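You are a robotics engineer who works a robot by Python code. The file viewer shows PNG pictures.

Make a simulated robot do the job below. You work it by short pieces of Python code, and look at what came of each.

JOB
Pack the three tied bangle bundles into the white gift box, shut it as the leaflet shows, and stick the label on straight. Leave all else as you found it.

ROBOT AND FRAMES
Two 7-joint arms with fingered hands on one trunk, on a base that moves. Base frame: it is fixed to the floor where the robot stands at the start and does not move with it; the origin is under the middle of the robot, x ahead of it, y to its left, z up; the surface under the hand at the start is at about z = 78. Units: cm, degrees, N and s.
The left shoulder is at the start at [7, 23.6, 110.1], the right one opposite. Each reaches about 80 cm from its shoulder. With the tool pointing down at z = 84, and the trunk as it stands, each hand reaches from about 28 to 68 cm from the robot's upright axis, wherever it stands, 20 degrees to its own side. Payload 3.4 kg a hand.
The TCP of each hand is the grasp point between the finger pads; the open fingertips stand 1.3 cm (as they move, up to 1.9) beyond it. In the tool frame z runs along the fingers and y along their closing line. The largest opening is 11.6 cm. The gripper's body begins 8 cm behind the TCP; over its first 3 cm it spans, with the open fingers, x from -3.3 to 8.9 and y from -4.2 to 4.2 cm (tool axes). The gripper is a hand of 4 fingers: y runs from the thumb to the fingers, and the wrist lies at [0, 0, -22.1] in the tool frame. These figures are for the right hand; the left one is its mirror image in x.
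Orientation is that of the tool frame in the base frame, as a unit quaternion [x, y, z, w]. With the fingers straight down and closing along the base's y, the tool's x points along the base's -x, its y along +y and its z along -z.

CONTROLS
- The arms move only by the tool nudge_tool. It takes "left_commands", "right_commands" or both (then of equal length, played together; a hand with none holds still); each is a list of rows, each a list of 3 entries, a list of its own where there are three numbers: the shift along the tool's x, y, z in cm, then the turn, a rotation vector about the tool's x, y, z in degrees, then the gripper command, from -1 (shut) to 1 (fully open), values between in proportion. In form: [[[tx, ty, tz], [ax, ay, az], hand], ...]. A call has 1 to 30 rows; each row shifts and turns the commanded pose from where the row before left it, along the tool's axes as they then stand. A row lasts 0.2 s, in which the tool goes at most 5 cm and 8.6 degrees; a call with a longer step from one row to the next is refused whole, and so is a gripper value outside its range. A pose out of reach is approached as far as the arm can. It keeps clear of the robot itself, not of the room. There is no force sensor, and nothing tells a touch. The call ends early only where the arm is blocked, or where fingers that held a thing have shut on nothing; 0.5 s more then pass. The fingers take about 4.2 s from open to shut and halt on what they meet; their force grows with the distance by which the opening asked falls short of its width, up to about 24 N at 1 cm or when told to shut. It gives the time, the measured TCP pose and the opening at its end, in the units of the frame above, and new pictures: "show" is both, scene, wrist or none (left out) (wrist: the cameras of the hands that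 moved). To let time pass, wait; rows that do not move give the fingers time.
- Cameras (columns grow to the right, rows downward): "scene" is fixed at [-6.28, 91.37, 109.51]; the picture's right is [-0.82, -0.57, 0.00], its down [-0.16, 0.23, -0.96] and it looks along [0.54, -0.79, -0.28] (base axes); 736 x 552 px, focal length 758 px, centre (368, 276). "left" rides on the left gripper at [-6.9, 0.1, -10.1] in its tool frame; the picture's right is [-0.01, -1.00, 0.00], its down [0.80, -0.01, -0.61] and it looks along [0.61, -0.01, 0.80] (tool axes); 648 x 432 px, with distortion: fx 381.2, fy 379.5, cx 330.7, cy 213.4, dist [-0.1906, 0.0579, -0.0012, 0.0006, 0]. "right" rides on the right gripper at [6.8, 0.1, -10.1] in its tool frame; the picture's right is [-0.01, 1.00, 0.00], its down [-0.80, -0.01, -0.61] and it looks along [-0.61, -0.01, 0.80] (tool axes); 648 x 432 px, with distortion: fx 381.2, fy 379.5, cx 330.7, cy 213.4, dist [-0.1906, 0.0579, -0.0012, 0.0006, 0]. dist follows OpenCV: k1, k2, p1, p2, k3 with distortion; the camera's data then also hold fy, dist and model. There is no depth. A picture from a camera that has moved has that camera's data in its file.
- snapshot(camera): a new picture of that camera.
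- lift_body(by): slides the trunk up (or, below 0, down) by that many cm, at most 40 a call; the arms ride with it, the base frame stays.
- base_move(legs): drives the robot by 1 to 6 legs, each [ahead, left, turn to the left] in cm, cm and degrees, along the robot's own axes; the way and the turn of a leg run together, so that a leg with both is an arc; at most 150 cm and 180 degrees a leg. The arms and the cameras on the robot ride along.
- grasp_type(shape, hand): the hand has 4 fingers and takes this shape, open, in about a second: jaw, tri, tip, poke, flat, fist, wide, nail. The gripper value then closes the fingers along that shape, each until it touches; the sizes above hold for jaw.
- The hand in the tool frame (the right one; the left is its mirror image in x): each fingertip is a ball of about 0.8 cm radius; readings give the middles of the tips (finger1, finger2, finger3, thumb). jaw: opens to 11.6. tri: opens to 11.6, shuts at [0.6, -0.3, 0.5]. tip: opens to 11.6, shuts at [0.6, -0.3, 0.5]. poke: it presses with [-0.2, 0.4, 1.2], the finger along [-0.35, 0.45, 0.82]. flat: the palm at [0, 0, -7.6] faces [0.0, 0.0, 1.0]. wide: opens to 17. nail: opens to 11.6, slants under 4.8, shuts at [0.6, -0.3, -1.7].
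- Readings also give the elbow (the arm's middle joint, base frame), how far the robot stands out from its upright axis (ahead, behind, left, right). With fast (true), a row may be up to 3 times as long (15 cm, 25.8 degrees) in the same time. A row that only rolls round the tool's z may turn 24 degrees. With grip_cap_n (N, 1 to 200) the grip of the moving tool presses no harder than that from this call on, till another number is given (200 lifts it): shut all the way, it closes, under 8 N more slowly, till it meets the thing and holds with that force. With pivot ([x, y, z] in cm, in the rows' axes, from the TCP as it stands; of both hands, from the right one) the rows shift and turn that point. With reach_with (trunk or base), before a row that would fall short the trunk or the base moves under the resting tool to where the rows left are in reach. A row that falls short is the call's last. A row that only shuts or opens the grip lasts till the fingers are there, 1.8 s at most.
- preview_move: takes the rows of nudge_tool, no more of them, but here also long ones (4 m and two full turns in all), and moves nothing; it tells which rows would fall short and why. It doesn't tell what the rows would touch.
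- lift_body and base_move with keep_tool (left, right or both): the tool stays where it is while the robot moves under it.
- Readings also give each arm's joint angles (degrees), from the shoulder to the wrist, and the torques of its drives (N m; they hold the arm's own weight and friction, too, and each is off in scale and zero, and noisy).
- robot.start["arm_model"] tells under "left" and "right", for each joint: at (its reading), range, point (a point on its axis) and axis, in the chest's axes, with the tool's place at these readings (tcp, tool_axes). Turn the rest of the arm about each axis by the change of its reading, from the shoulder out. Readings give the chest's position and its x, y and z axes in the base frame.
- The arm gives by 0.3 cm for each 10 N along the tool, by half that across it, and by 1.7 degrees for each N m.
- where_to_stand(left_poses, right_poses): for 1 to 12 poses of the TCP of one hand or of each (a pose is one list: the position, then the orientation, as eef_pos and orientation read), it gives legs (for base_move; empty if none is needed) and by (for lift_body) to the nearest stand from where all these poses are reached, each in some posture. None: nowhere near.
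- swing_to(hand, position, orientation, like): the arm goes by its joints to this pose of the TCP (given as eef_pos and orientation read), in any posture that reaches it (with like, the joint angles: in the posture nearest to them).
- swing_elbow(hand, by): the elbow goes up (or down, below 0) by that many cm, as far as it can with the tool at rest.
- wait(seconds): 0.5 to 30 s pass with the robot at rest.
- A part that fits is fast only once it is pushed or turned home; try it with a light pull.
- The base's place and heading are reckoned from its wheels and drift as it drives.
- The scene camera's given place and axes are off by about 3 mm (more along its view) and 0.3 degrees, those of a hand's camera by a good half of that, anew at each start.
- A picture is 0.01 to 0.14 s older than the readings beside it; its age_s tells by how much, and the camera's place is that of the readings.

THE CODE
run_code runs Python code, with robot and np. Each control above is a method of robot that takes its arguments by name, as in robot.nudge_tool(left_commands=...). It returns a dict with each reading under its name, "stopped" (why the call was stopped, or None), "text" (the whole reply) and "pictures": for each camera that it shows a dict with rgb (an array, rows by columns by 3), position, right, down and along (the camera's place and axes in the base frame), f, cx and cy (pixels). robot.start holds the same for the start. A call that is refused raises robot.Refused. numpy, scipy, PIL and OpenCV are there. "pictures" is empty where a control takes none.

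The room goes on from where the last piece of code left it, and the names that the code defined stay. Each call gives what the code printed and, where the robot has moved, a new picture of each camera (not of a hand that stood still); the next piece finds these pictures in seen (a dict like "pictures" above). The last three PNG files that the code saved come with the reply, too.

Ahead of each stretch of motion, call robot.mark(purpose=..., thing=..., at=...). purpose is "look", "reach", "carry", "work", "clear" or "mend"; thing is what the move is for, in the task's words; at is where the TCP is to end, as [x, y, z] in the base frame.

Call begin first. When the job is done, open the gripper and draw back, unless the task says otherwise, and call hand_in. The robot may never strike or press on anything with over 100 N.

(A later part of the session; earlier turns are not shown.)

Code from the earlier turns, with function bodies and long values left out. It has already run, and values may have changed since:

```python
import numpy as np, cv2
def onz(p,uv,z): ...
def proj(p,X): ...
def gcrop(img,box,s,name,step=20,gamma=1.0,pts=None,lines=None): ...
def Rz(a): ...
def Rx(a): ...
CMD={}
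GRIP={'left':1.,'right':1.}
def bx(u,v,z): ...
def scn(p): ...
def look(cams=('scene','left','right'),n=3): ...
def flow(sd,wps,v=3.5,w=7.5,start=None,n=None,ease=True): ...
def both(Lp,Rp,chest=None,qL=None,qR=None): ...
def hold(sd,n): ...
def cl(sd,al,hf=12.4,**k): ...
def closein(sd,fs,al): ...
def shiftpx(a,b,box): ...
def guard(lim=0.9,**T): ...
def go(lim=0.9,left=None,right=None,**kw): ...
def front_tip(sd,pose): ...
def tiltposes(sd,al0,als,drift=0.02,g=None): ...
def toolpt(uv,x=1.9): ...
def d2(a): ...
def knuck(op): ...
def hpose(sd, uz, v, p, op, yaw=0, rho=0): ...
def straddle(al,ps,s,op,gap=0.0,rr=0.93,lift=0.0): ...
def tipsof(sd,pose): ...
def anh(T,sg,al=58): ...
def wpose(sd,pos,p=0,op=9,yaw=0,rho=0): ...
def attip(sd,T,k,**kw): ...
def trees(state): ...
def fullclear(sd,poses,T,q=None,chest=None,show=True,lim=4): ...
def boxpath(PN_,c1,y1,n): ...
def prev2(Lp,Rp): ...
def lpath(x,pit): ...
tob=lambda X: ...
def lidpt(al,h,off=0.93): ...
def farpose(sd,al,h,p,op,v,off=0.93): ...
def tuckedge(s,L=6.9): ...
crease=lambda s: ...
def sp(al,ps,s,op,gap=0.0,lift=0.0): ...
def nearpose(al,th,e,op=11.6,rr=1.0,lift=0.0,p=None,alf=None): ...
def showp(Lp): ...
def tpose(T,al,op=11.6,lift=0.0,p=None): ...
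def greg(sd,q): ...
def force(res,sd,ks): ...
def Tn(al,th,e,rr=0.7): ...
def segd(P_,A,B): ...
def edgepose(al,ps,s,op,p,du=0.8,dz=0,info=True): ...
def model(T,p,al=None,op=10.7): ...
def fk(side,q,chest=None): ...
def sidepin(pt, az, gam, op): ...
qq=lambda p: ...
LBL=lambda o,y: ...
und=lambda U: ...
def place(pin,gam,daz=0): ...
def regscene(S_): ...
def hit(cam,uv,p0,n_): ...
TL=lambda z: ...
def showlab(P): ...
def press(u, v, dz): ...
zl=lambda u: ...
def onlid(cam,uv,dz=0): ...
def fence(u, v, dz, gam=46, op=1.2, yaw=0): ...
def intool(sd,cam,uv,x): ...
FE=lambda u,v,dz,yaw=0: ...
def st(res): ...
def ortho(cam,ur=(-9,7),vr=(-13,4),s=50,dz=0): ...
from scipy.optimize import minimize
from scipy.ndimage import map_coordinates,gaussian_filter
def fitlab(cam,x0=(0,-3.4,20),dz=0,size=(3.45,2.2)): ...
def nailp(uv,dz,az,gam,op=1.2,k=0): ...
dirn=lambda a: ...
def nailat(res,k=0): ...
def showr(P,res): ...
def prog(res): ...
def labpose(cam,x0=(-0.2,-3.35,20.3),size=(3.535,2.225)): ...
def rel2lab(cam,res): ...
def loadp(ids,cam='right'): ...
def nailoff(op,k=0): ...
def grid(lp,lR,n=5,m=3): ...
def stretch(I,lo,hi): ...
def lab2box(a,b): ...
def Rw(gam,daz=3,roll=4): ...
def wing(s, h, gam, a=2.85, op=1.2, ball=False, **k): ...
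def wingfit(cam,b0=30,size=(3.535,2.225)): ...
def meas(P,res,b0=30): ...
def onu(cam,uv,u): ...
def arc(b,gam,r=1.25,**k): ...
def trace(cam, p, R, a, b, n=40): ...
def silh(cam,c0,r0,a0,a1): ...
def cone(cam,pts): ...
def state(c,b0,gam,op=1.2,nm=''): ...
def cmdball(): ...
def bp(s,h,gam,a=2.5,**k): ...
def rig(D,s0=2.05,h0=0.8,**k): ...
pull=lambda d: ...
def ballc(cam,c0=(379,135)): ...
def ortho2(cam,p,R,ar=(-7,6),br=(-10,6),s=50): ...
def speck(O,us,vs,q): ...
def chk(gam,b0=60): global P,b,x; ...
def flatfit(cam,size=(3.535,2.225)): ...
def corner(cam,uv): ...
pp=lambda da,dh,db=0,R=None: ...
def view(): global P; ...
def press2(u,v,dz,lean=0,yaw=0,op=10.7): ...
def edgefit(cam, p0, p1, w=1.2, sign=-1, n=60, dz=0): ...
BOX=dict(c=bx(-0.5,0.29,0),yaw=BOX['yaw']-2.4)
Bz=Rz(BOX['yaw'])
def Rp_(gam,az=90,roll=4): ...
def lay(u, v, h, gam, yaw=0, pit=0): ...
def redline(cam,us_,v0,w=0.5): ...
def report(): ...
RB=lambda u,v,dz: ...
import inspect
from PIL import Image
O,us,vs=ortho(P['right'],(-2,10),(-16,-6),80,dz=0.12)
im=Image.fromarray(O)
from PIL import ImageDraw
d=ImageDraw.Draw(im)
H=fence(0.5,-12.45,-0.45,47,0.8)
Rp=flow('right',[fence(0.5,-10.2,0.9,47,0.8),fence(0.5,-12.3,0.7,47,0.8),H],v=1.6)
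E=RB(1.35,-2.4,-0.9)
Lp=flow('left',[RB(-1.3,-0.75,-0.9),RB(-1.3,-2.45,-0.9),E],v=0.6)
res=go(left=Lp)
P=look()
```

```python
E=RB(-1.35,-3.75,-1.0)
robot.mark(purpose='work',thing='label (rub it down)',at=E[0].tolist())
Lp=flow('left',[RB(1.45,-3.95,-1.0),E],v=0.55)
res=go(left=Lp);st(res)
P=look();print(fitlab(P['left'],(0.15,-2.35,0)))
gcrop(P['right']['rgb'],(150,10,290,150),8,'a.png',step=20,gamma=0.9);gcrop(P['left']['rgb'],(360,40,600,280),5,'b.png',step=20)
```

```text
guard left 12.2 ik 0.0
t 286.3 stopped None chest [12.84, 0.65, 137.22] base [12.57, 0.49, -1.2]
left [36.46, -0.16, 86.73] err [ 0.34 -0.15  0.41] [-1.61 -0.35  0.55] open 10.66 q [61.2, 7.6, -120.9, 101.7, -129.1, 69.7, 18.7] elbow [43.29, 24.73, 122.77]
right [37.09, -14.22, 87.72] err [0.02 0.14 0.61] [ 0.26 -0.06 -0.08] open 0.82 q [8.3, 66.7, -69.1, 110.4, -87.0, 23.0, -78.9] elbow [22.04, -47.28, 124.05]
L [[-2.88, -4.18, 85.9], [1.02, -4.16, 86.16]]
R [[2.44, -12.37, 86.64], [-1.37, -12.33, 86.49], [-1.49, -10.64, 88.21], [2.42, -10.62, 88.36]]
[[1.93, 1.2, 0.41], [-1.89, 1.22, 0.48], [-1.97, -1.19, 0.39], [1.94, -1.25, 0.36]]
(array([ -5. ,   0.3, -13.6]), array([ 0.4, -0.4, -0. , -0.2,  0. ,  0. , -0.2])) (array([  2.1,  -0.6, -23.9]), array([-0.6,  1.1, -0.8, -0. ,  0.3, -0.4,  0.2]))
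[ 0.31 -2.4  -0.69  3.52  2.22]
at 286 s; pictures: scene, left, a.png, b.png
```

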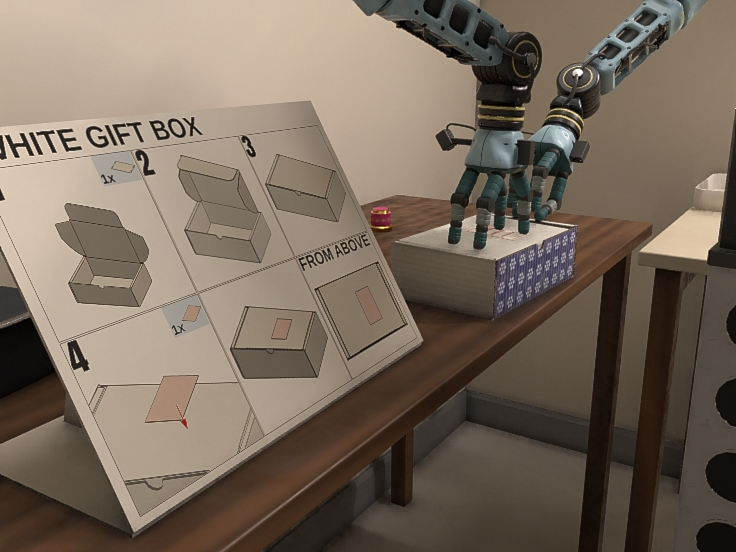

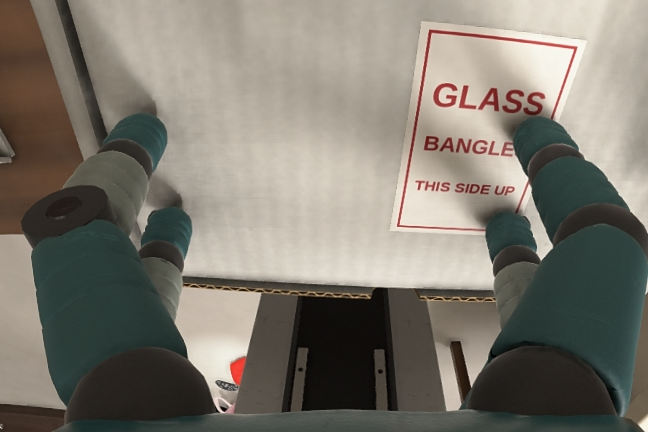

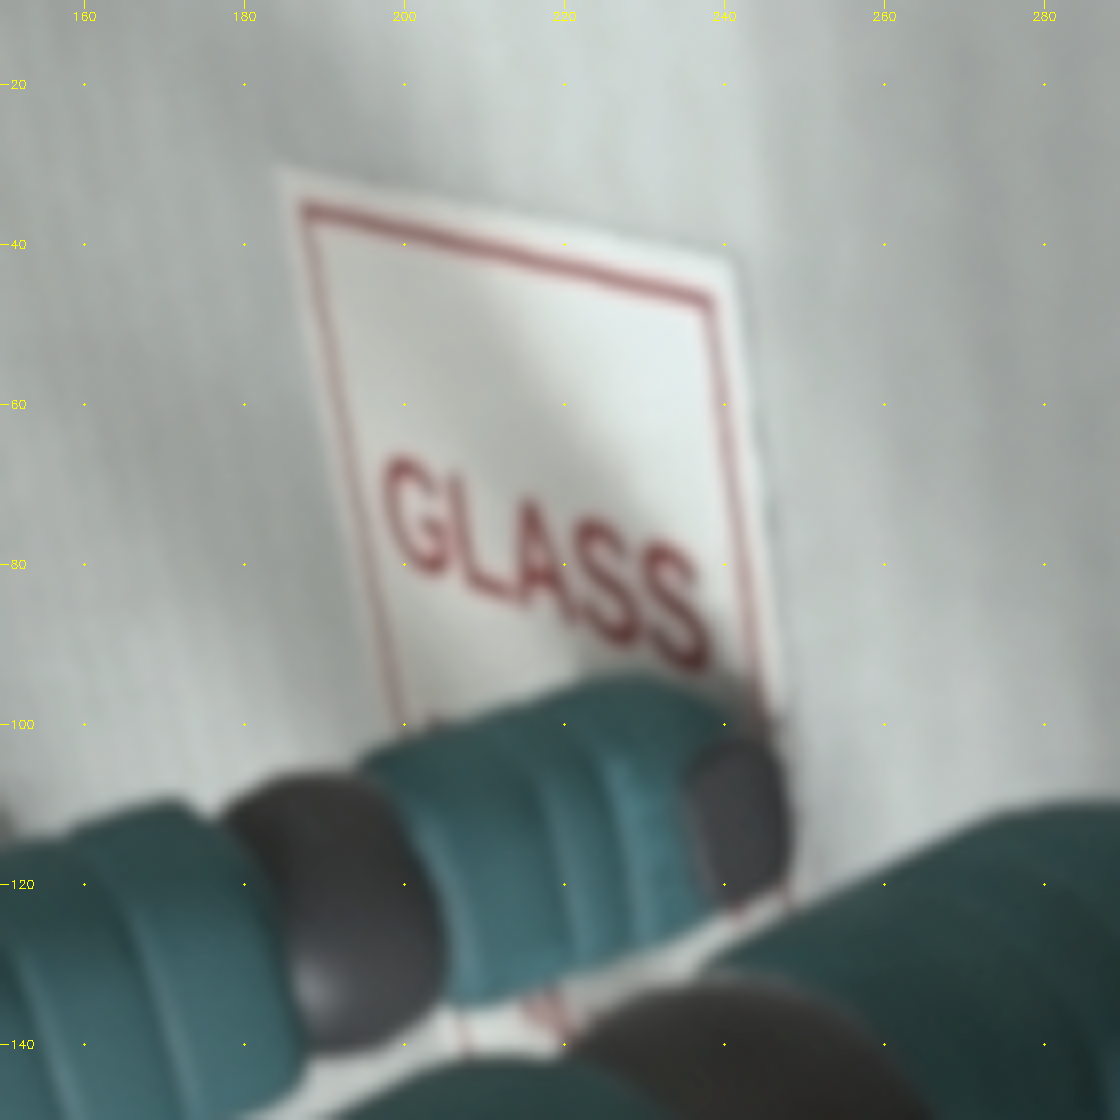

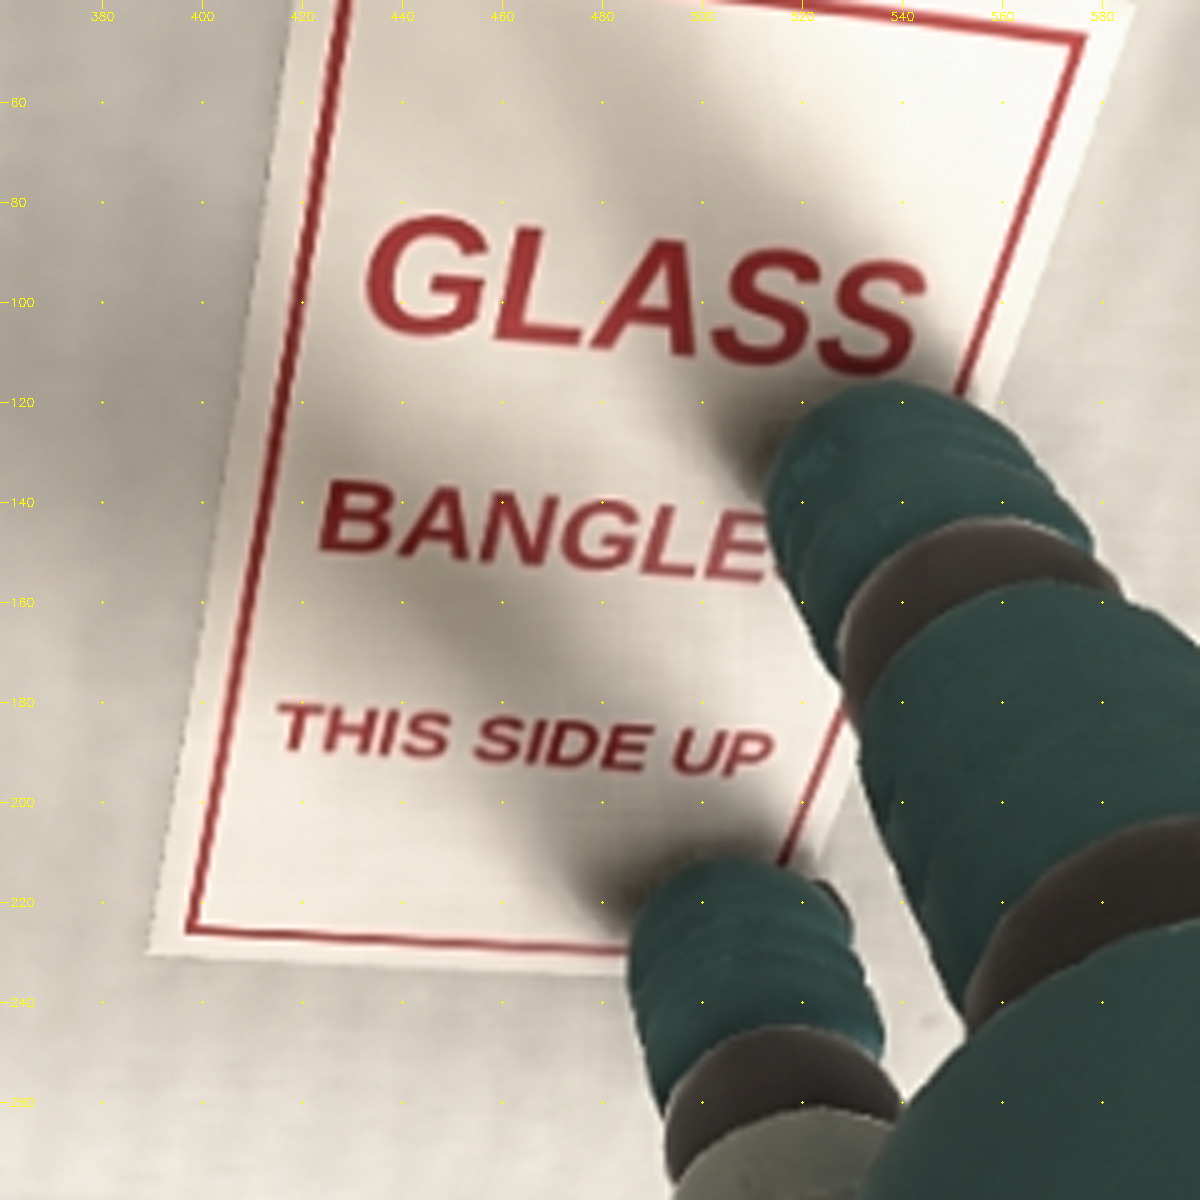

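```python
pl,Rl=CMD['left'];pr,Rr=CMD['right']
EL=(pl+np.array([2.5,5.0,15.0]),Rl,1.0)
ER=(pr+np.array([1.5,-4.0,15.0]),Bz@Rx(-14)@Bz.T@Rr,1.0)
print(ER[1][:,2])
Lp=flow('left',[(pl+np.array([0.2,0,2.5]),Rl,GRIP['left']),EL],v=1.7)
Rp=hold('right',1)+flow('right',[(pr+np.array([0,0,2.5]),Rr,GRIP['right']),ER],v=1.7)
both(Lp,Rp);ok=prev2(Lp,Rp)
print([round(tipsof('right',p)[:,2].min(),1) for p in Rp])
if ok and ER[1][2,2]<-0.8:
    robot.mark(purpose='clear',thing='gift box with label',at=EL[0].tolist())
    res=go(left=Lp,right=Rp)
```

```text
[ 0.05  0.48 -0.87]
hand-hand [5.7 5.6 5.6 5.4 5.3 5.5 5.9 6.5 7.4 8.4 9.3 9.8]
every row is in reach
[np.float64(85.9), np.float64(86.6), np.float64(87.9), np.float64(89.2), np.float64(90.4), np.float64(91.7), np.float64(92.9), np.float64(94.2), np.float64(95.5), np.float64(96.8), np.float64(97.9), np.float64(98.4)]
guard left 10.7 ik 0.0
guard right 24.5 ik 0.0
t 290.3 stopped None chest [12.99, 0.44, 137.22] base [12.57, 0.5, -1.2]
left [38.64, 4.95, 101.26] err [ 0.02 -0.04 -0.06] [ 0.13  0.08 -0.22] open 11.36 q [78.1, 23.2, -110.0, 128.1, -114.2, 82.8, 16.8] elbow [45.68, 31.81, 130.74]
right [38.62, -18.4, 101.99] err [ 0.05 -0.04 -0.12] [ 0.36 -0.07 -0.19] open 11.63 q [18.1, 90.4, -59.4, 141.5, -104.7, 40.3, -41.1] elbow [20.97, -50.5, 135.7]
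at 290 s; pictures: scene, right, left
```

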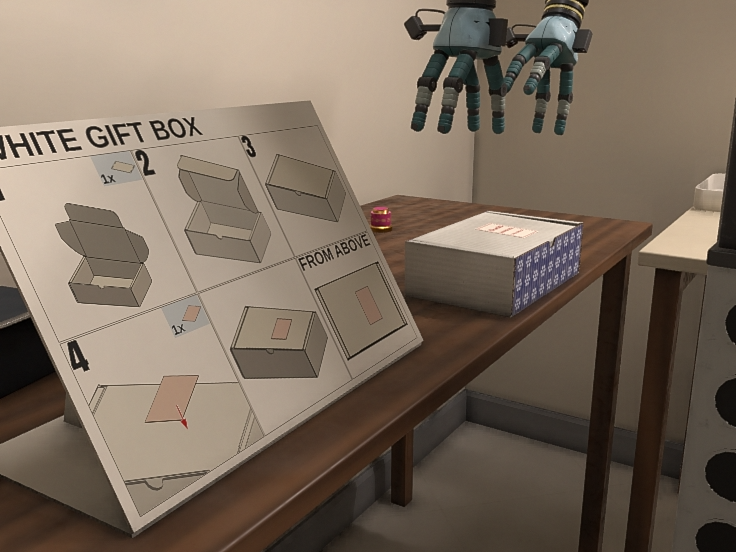

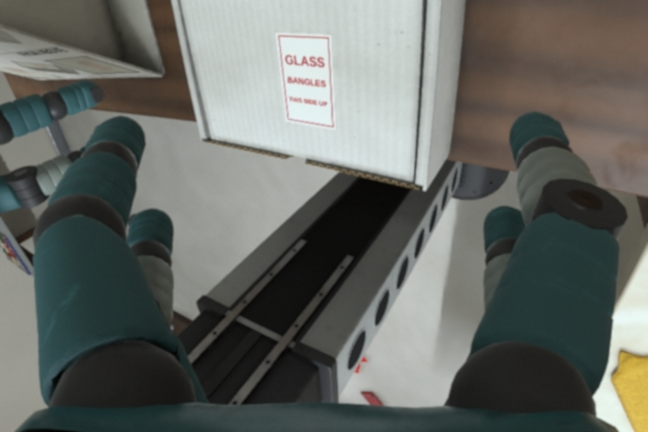

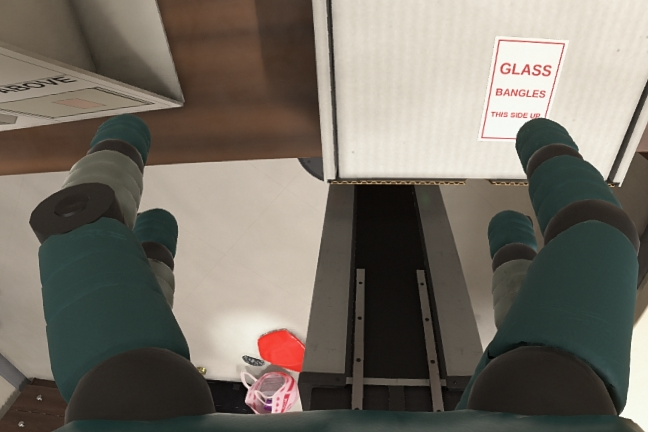

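```python
P=look()
gcrop(P['scene']['rgb'],(390,195,600,330),7,'a.png',step=20)
def orth2(cam,name,dz=0.1):
    O,us,vs=ortho(cam,(-13,9),(-18,15),40,dz=dz)
    im=Image.fromarray(O);d=ImageDraw.Draw(im)
    for v in range(-16,15,2):
        x=(vs[0]-v)*40;d.text((x+2,2),str(v),fill=(255,255,0))
        for u in range(-12,9,2): d.ellipse([x-1,(us[0]-u)*40-1,x+1,(us[0]-u)*40+1],fill=(0,160,255))
    for u in range(-12,9,2): d.text((2,(us[0]-u)*40),str(u),fill=(255,255,0))
    im.save(name)
orth2(P['left'],'b.png');orth2(P['right'],'c.png')
print(BOX);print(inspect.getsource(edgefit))
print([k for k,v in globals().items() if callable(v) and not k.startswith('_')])
```

```text
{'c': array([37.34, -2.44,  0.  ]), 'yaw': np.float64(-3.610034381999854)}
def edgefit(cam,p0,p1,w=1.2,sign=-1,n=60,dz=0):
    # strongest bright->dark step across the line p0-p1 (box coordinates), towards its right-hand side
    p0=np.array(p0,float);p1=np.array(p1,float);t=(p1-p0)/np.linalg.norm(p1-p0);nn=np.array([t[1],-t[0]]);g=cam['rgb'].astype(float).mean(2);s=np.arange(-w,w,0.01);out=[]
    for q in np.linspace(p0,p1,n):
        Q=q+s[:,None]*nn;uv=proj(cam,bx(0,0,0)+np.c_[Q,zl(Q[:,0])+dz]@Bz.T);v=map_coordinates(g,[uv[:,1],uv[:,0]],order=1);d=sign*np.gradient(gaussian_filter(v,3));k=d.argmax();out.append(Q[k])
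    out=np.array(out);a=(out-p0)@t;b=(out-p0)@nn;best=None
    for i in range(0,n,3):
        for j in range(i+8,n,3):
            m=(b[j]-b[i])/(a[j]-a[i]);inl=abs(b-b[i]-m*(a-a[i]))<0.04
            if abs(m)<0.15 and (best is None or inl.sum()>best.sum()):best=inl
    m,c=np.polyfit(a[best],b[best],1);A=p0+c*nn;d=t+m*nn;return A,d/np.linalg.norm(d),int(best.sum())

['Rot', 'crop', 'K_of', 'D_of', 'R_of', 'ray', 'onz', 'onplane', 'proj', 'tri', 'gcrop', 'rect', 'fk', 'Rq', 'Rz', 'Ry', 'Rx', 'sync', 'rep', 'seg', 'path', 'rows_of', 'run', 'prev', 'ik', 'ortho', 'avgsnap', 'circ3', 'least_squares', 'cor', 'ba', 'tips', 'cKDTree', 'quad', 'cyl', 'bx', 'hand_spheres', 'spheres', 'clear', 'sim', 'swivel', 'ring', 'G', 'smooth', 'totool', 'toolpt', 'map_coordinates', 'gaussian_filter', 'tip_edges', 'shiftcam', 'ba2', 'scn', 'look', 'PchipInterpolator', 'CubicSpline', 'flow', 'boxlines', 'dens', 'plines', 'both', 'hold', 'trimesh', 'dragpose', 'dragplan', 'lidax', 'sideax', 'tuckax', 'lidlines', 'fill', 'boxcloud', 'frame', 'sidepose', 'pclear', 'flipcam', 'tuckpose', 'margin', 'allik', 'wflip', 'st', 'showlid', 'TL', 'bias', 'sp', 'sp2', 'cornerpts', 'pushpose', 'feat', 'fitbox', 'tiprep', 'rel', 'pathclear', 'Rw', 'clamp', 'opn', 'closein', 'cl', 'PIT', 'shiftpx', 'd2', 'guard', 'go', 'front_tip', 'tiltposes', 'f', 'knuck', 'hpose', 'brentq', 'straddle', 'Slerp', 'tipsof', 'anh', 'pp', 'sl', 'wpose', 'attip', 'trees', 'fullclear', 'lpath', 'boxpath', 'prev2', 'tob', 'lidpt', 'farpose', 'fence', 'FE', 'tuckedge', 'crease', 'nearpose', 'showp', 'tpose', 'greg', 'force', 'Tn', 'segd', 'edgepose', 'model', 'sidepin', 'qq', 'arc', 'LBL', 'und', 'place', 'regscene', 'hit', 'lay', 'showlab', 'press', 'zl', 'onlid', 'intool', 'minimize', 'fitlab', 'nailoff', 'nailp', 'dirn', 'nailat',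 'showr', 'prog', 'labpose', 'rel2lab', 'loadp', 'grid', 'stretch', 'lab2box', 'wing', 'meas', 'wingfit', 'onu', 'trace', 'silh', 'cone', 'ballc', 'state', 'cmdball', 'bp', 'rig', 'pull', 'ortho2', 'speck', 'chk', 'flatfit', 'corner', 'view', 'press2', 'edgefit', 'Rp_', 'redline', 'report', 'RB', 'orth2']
at 290 s; pictures: a.png, b.png, c.png
```

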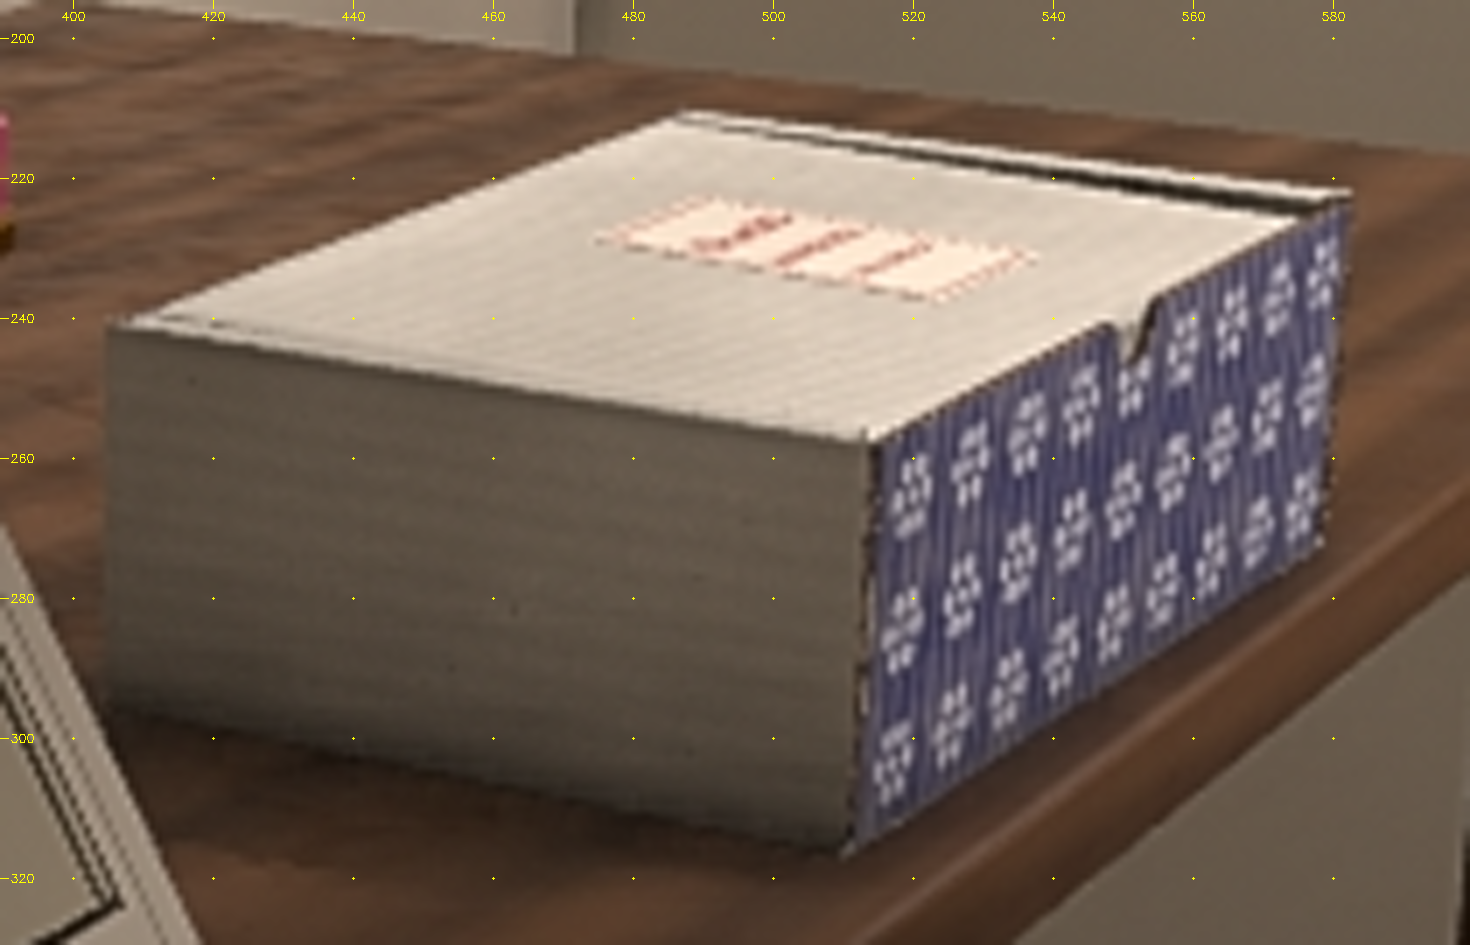

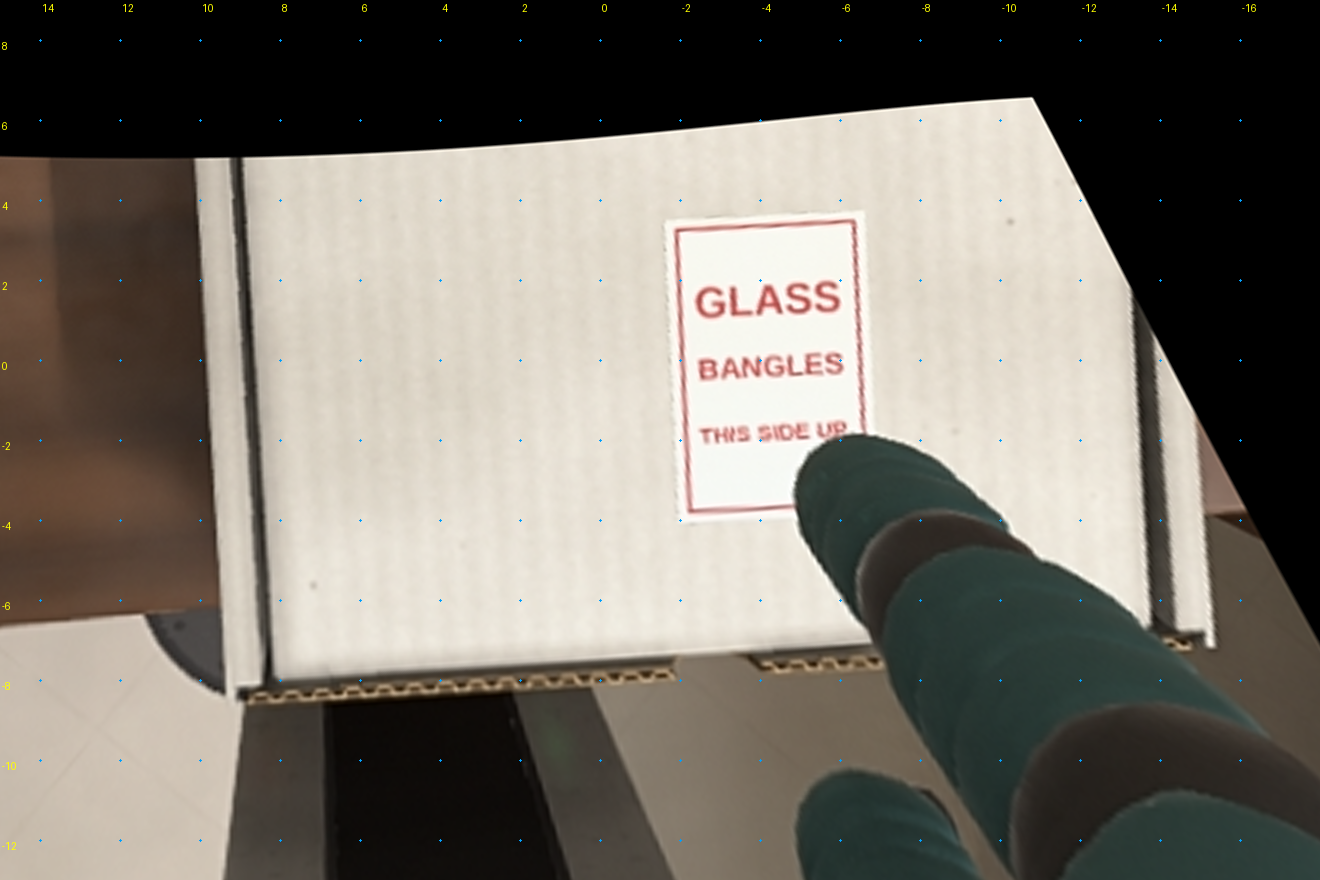

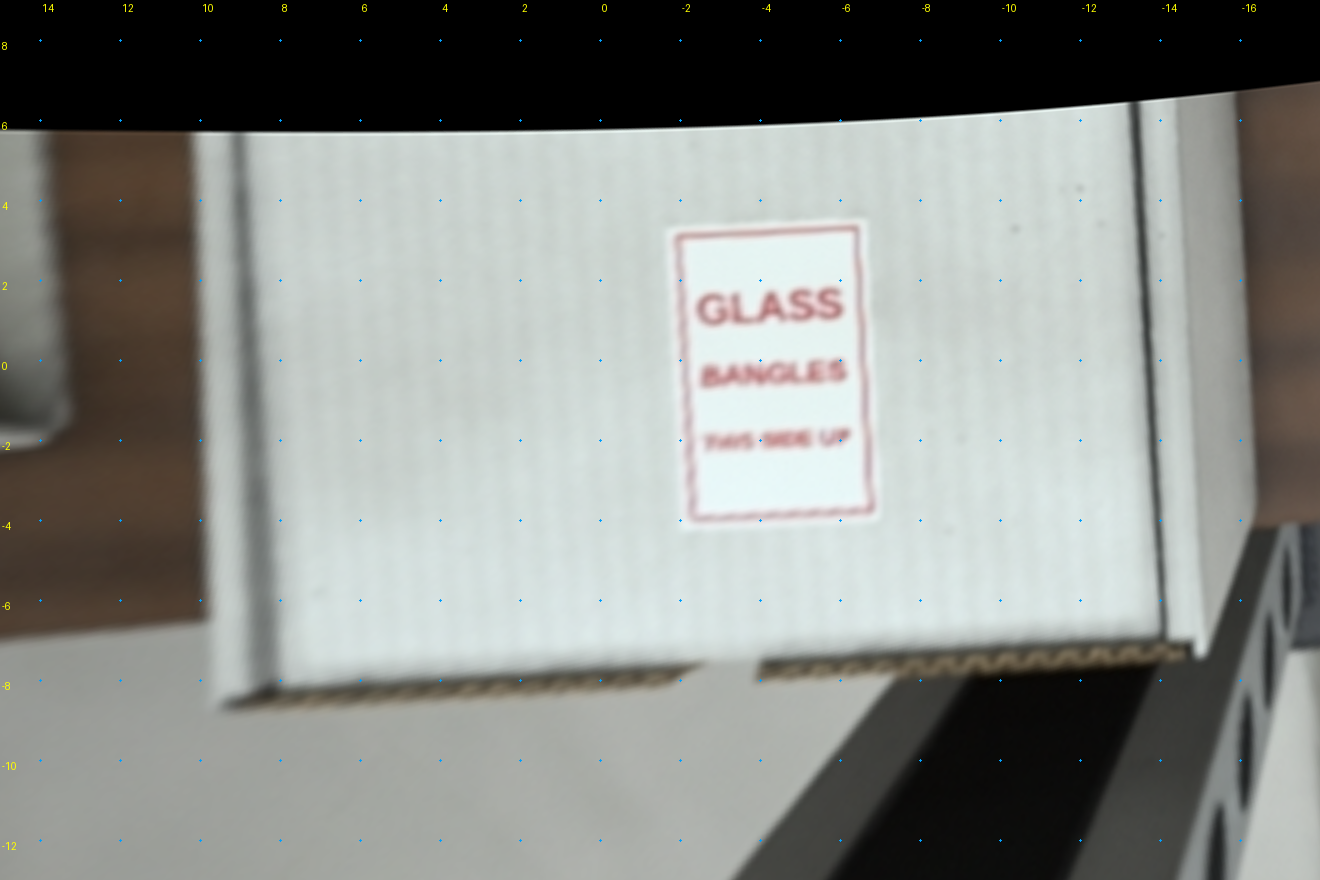

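```python
S0=robot.start['pictures']['scene']
gcrop(S0['rgb'],(360,195,600,330),6,'a.png',step=20)
gcrop(P['scene']['rgb'],(360,195,600,330),6,'b.png',step=20)
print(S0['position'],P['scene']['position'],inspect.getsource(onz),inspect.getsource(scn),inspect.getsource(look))
for cam in (P['left'],P['right']):
    x=fitlab(cam,(-0.2,-4.25,2.5));print('label',x)
    for p0,p1 in (((-7,8.3),(4,8.9)),((-7.9,7.5),(-7.5,0)),((-6,-13.8),(1,-13.4))):
        for sg in (1,-1):
            A,d,n=edgefit(cam,p0,p1,w=0.4,sign=sg);print(A.round(2),round(np.degrees(np.arctan2(d[1],d[0])),2),n)
```

```text
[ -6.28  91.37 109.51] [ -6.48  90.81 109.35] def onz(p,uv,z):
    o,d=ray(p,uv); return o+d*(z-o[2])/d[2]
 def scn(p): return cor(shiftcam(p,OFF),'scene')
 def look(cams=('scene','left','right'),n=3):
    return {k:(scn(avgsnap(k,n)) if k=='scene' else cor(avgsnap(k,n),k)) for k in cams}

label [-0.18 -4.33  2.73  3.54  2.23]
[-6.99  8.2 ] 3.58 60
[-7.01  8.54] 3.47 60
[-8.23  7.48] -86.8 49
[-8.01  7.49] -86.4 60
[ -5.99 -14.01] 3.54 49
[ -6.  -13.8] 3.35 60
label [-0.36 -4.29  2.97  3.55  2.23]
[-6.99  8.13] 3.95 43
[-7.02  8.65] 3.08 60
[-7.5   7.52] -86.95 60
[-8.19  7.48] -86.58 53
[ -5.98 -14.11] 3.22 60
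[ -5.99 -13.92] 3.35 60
at 290 s; pictures: a.png, b.png
```

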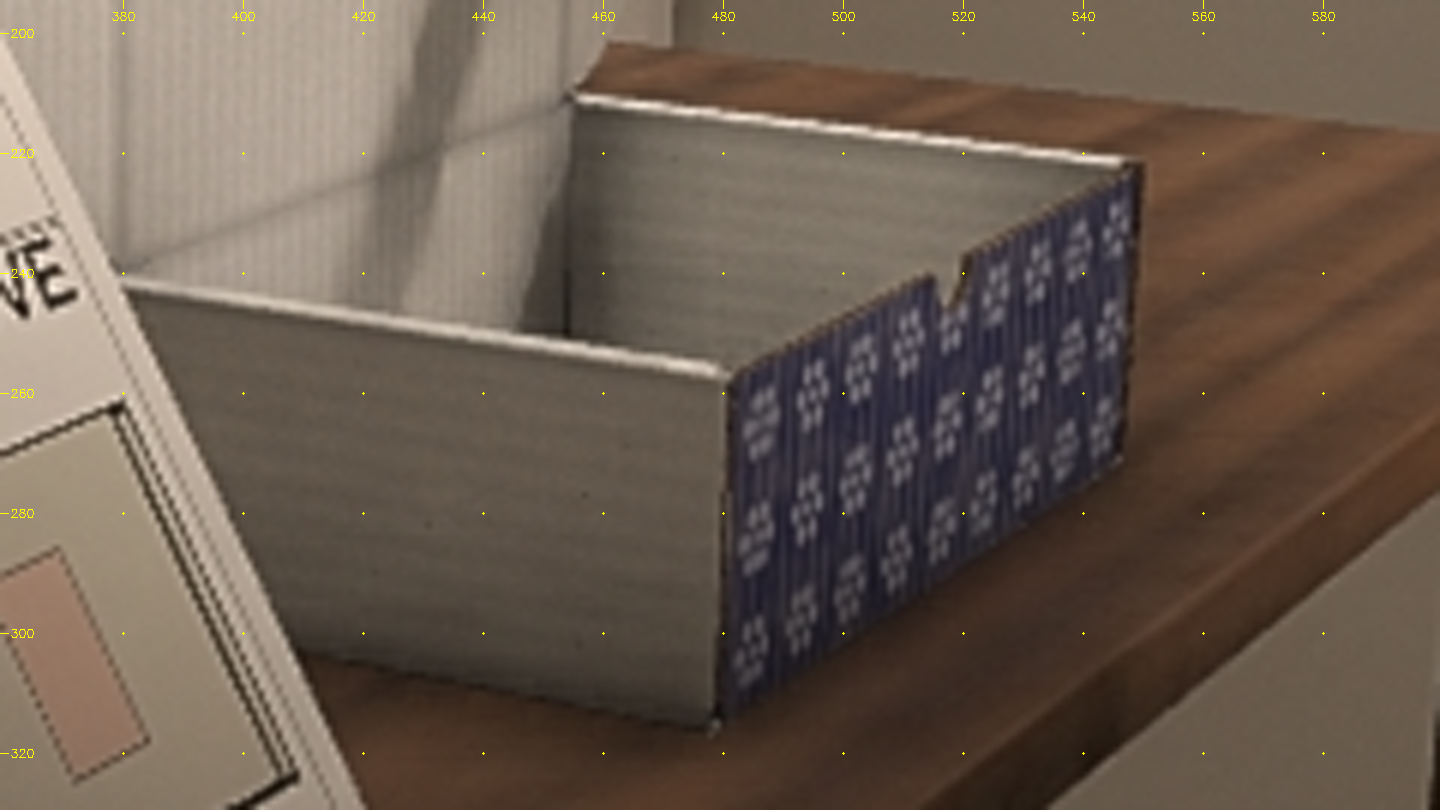

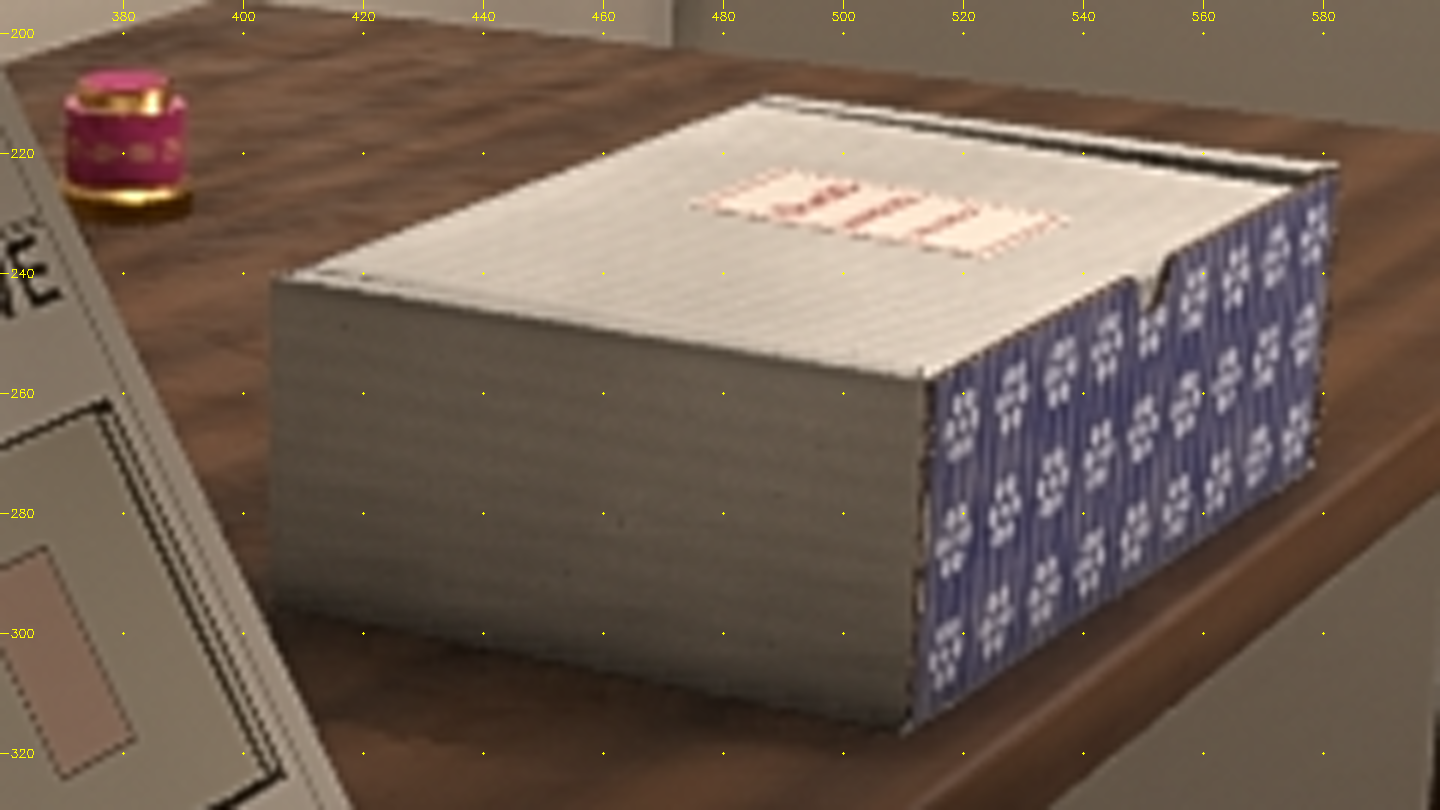

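```python
C=P['scene']
g0=cv2.cvtColor(S0['rgb'],cv2.COLOR_RGB2GRAY).astype(float);g1=cv2.cvtColor(C['rgb'].astype(np.uint8),cv2.COLOR_RGB2GRAY).astype(float)
for a,b in (((478.5,316.2),(510.5,316.8)),((546.2,271.5),(578,272.3))):
    A=onz(C,a,77.7);B=onz(C,b,77.7);print(A.round(2),B.round(2),(B-A).round(2),np.linalg.norm(B-A).round(2))
# photometric: patterned front face now vs at the start
c1=bx(-0.35,-2.45,0);y1=BOX['yaw']+3.4
vv,zz=np.meshgrid(np.linspace(-11.3,11.3,200),np.linspace(78.3,85,90));Q=np.c_[np.full(vv.size,-7.6),vv.ravel(),zz.ravel()]
def samp(g,c,y):
    uv=proj(C,c+Q@Rz(y).T);s=map_coordinates(g,[uv[:,1],uv[:,0]],order=3);return (s-s.mean())/s.std()
t=samp(g1,c1,y1)
for x0 in ((4,2,0),(4.3,1.5,1),(3.8,2.5,2)):
    m=minimize(lambda x:-(samp(g0,c1+[x[0],x[1],0],y1+x[2])*t).mean(),x0,method='Nelder-Mead');print(m.x.round(2),round(m.fun,3),np.hypot(*m.x[:2]).round(2))
print(c1,y1)
```

```text
[33.24  8.41 77.7 ] [29.81  6.36 77.7 ] [-3.43 -2.05  0.  ] 4.0
[ 33.98 -15.93  77.7 ] [ 29.83 -18.2   77.7 ] [-4.15 -2.27  0.  ] 4.73
[3.8  2.41 1.88] -0.881 4.5
[3.8  2.41 1.88] -0.881 4.5
[3.8  2.41 1.88] -0.881 4.5
[36.84 -4.86  0.  ] -0.21003438199985425
at 290 s; pictures: none, as the robot has not moved
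```

Request:
hand_in()

```text
Handed in.
```

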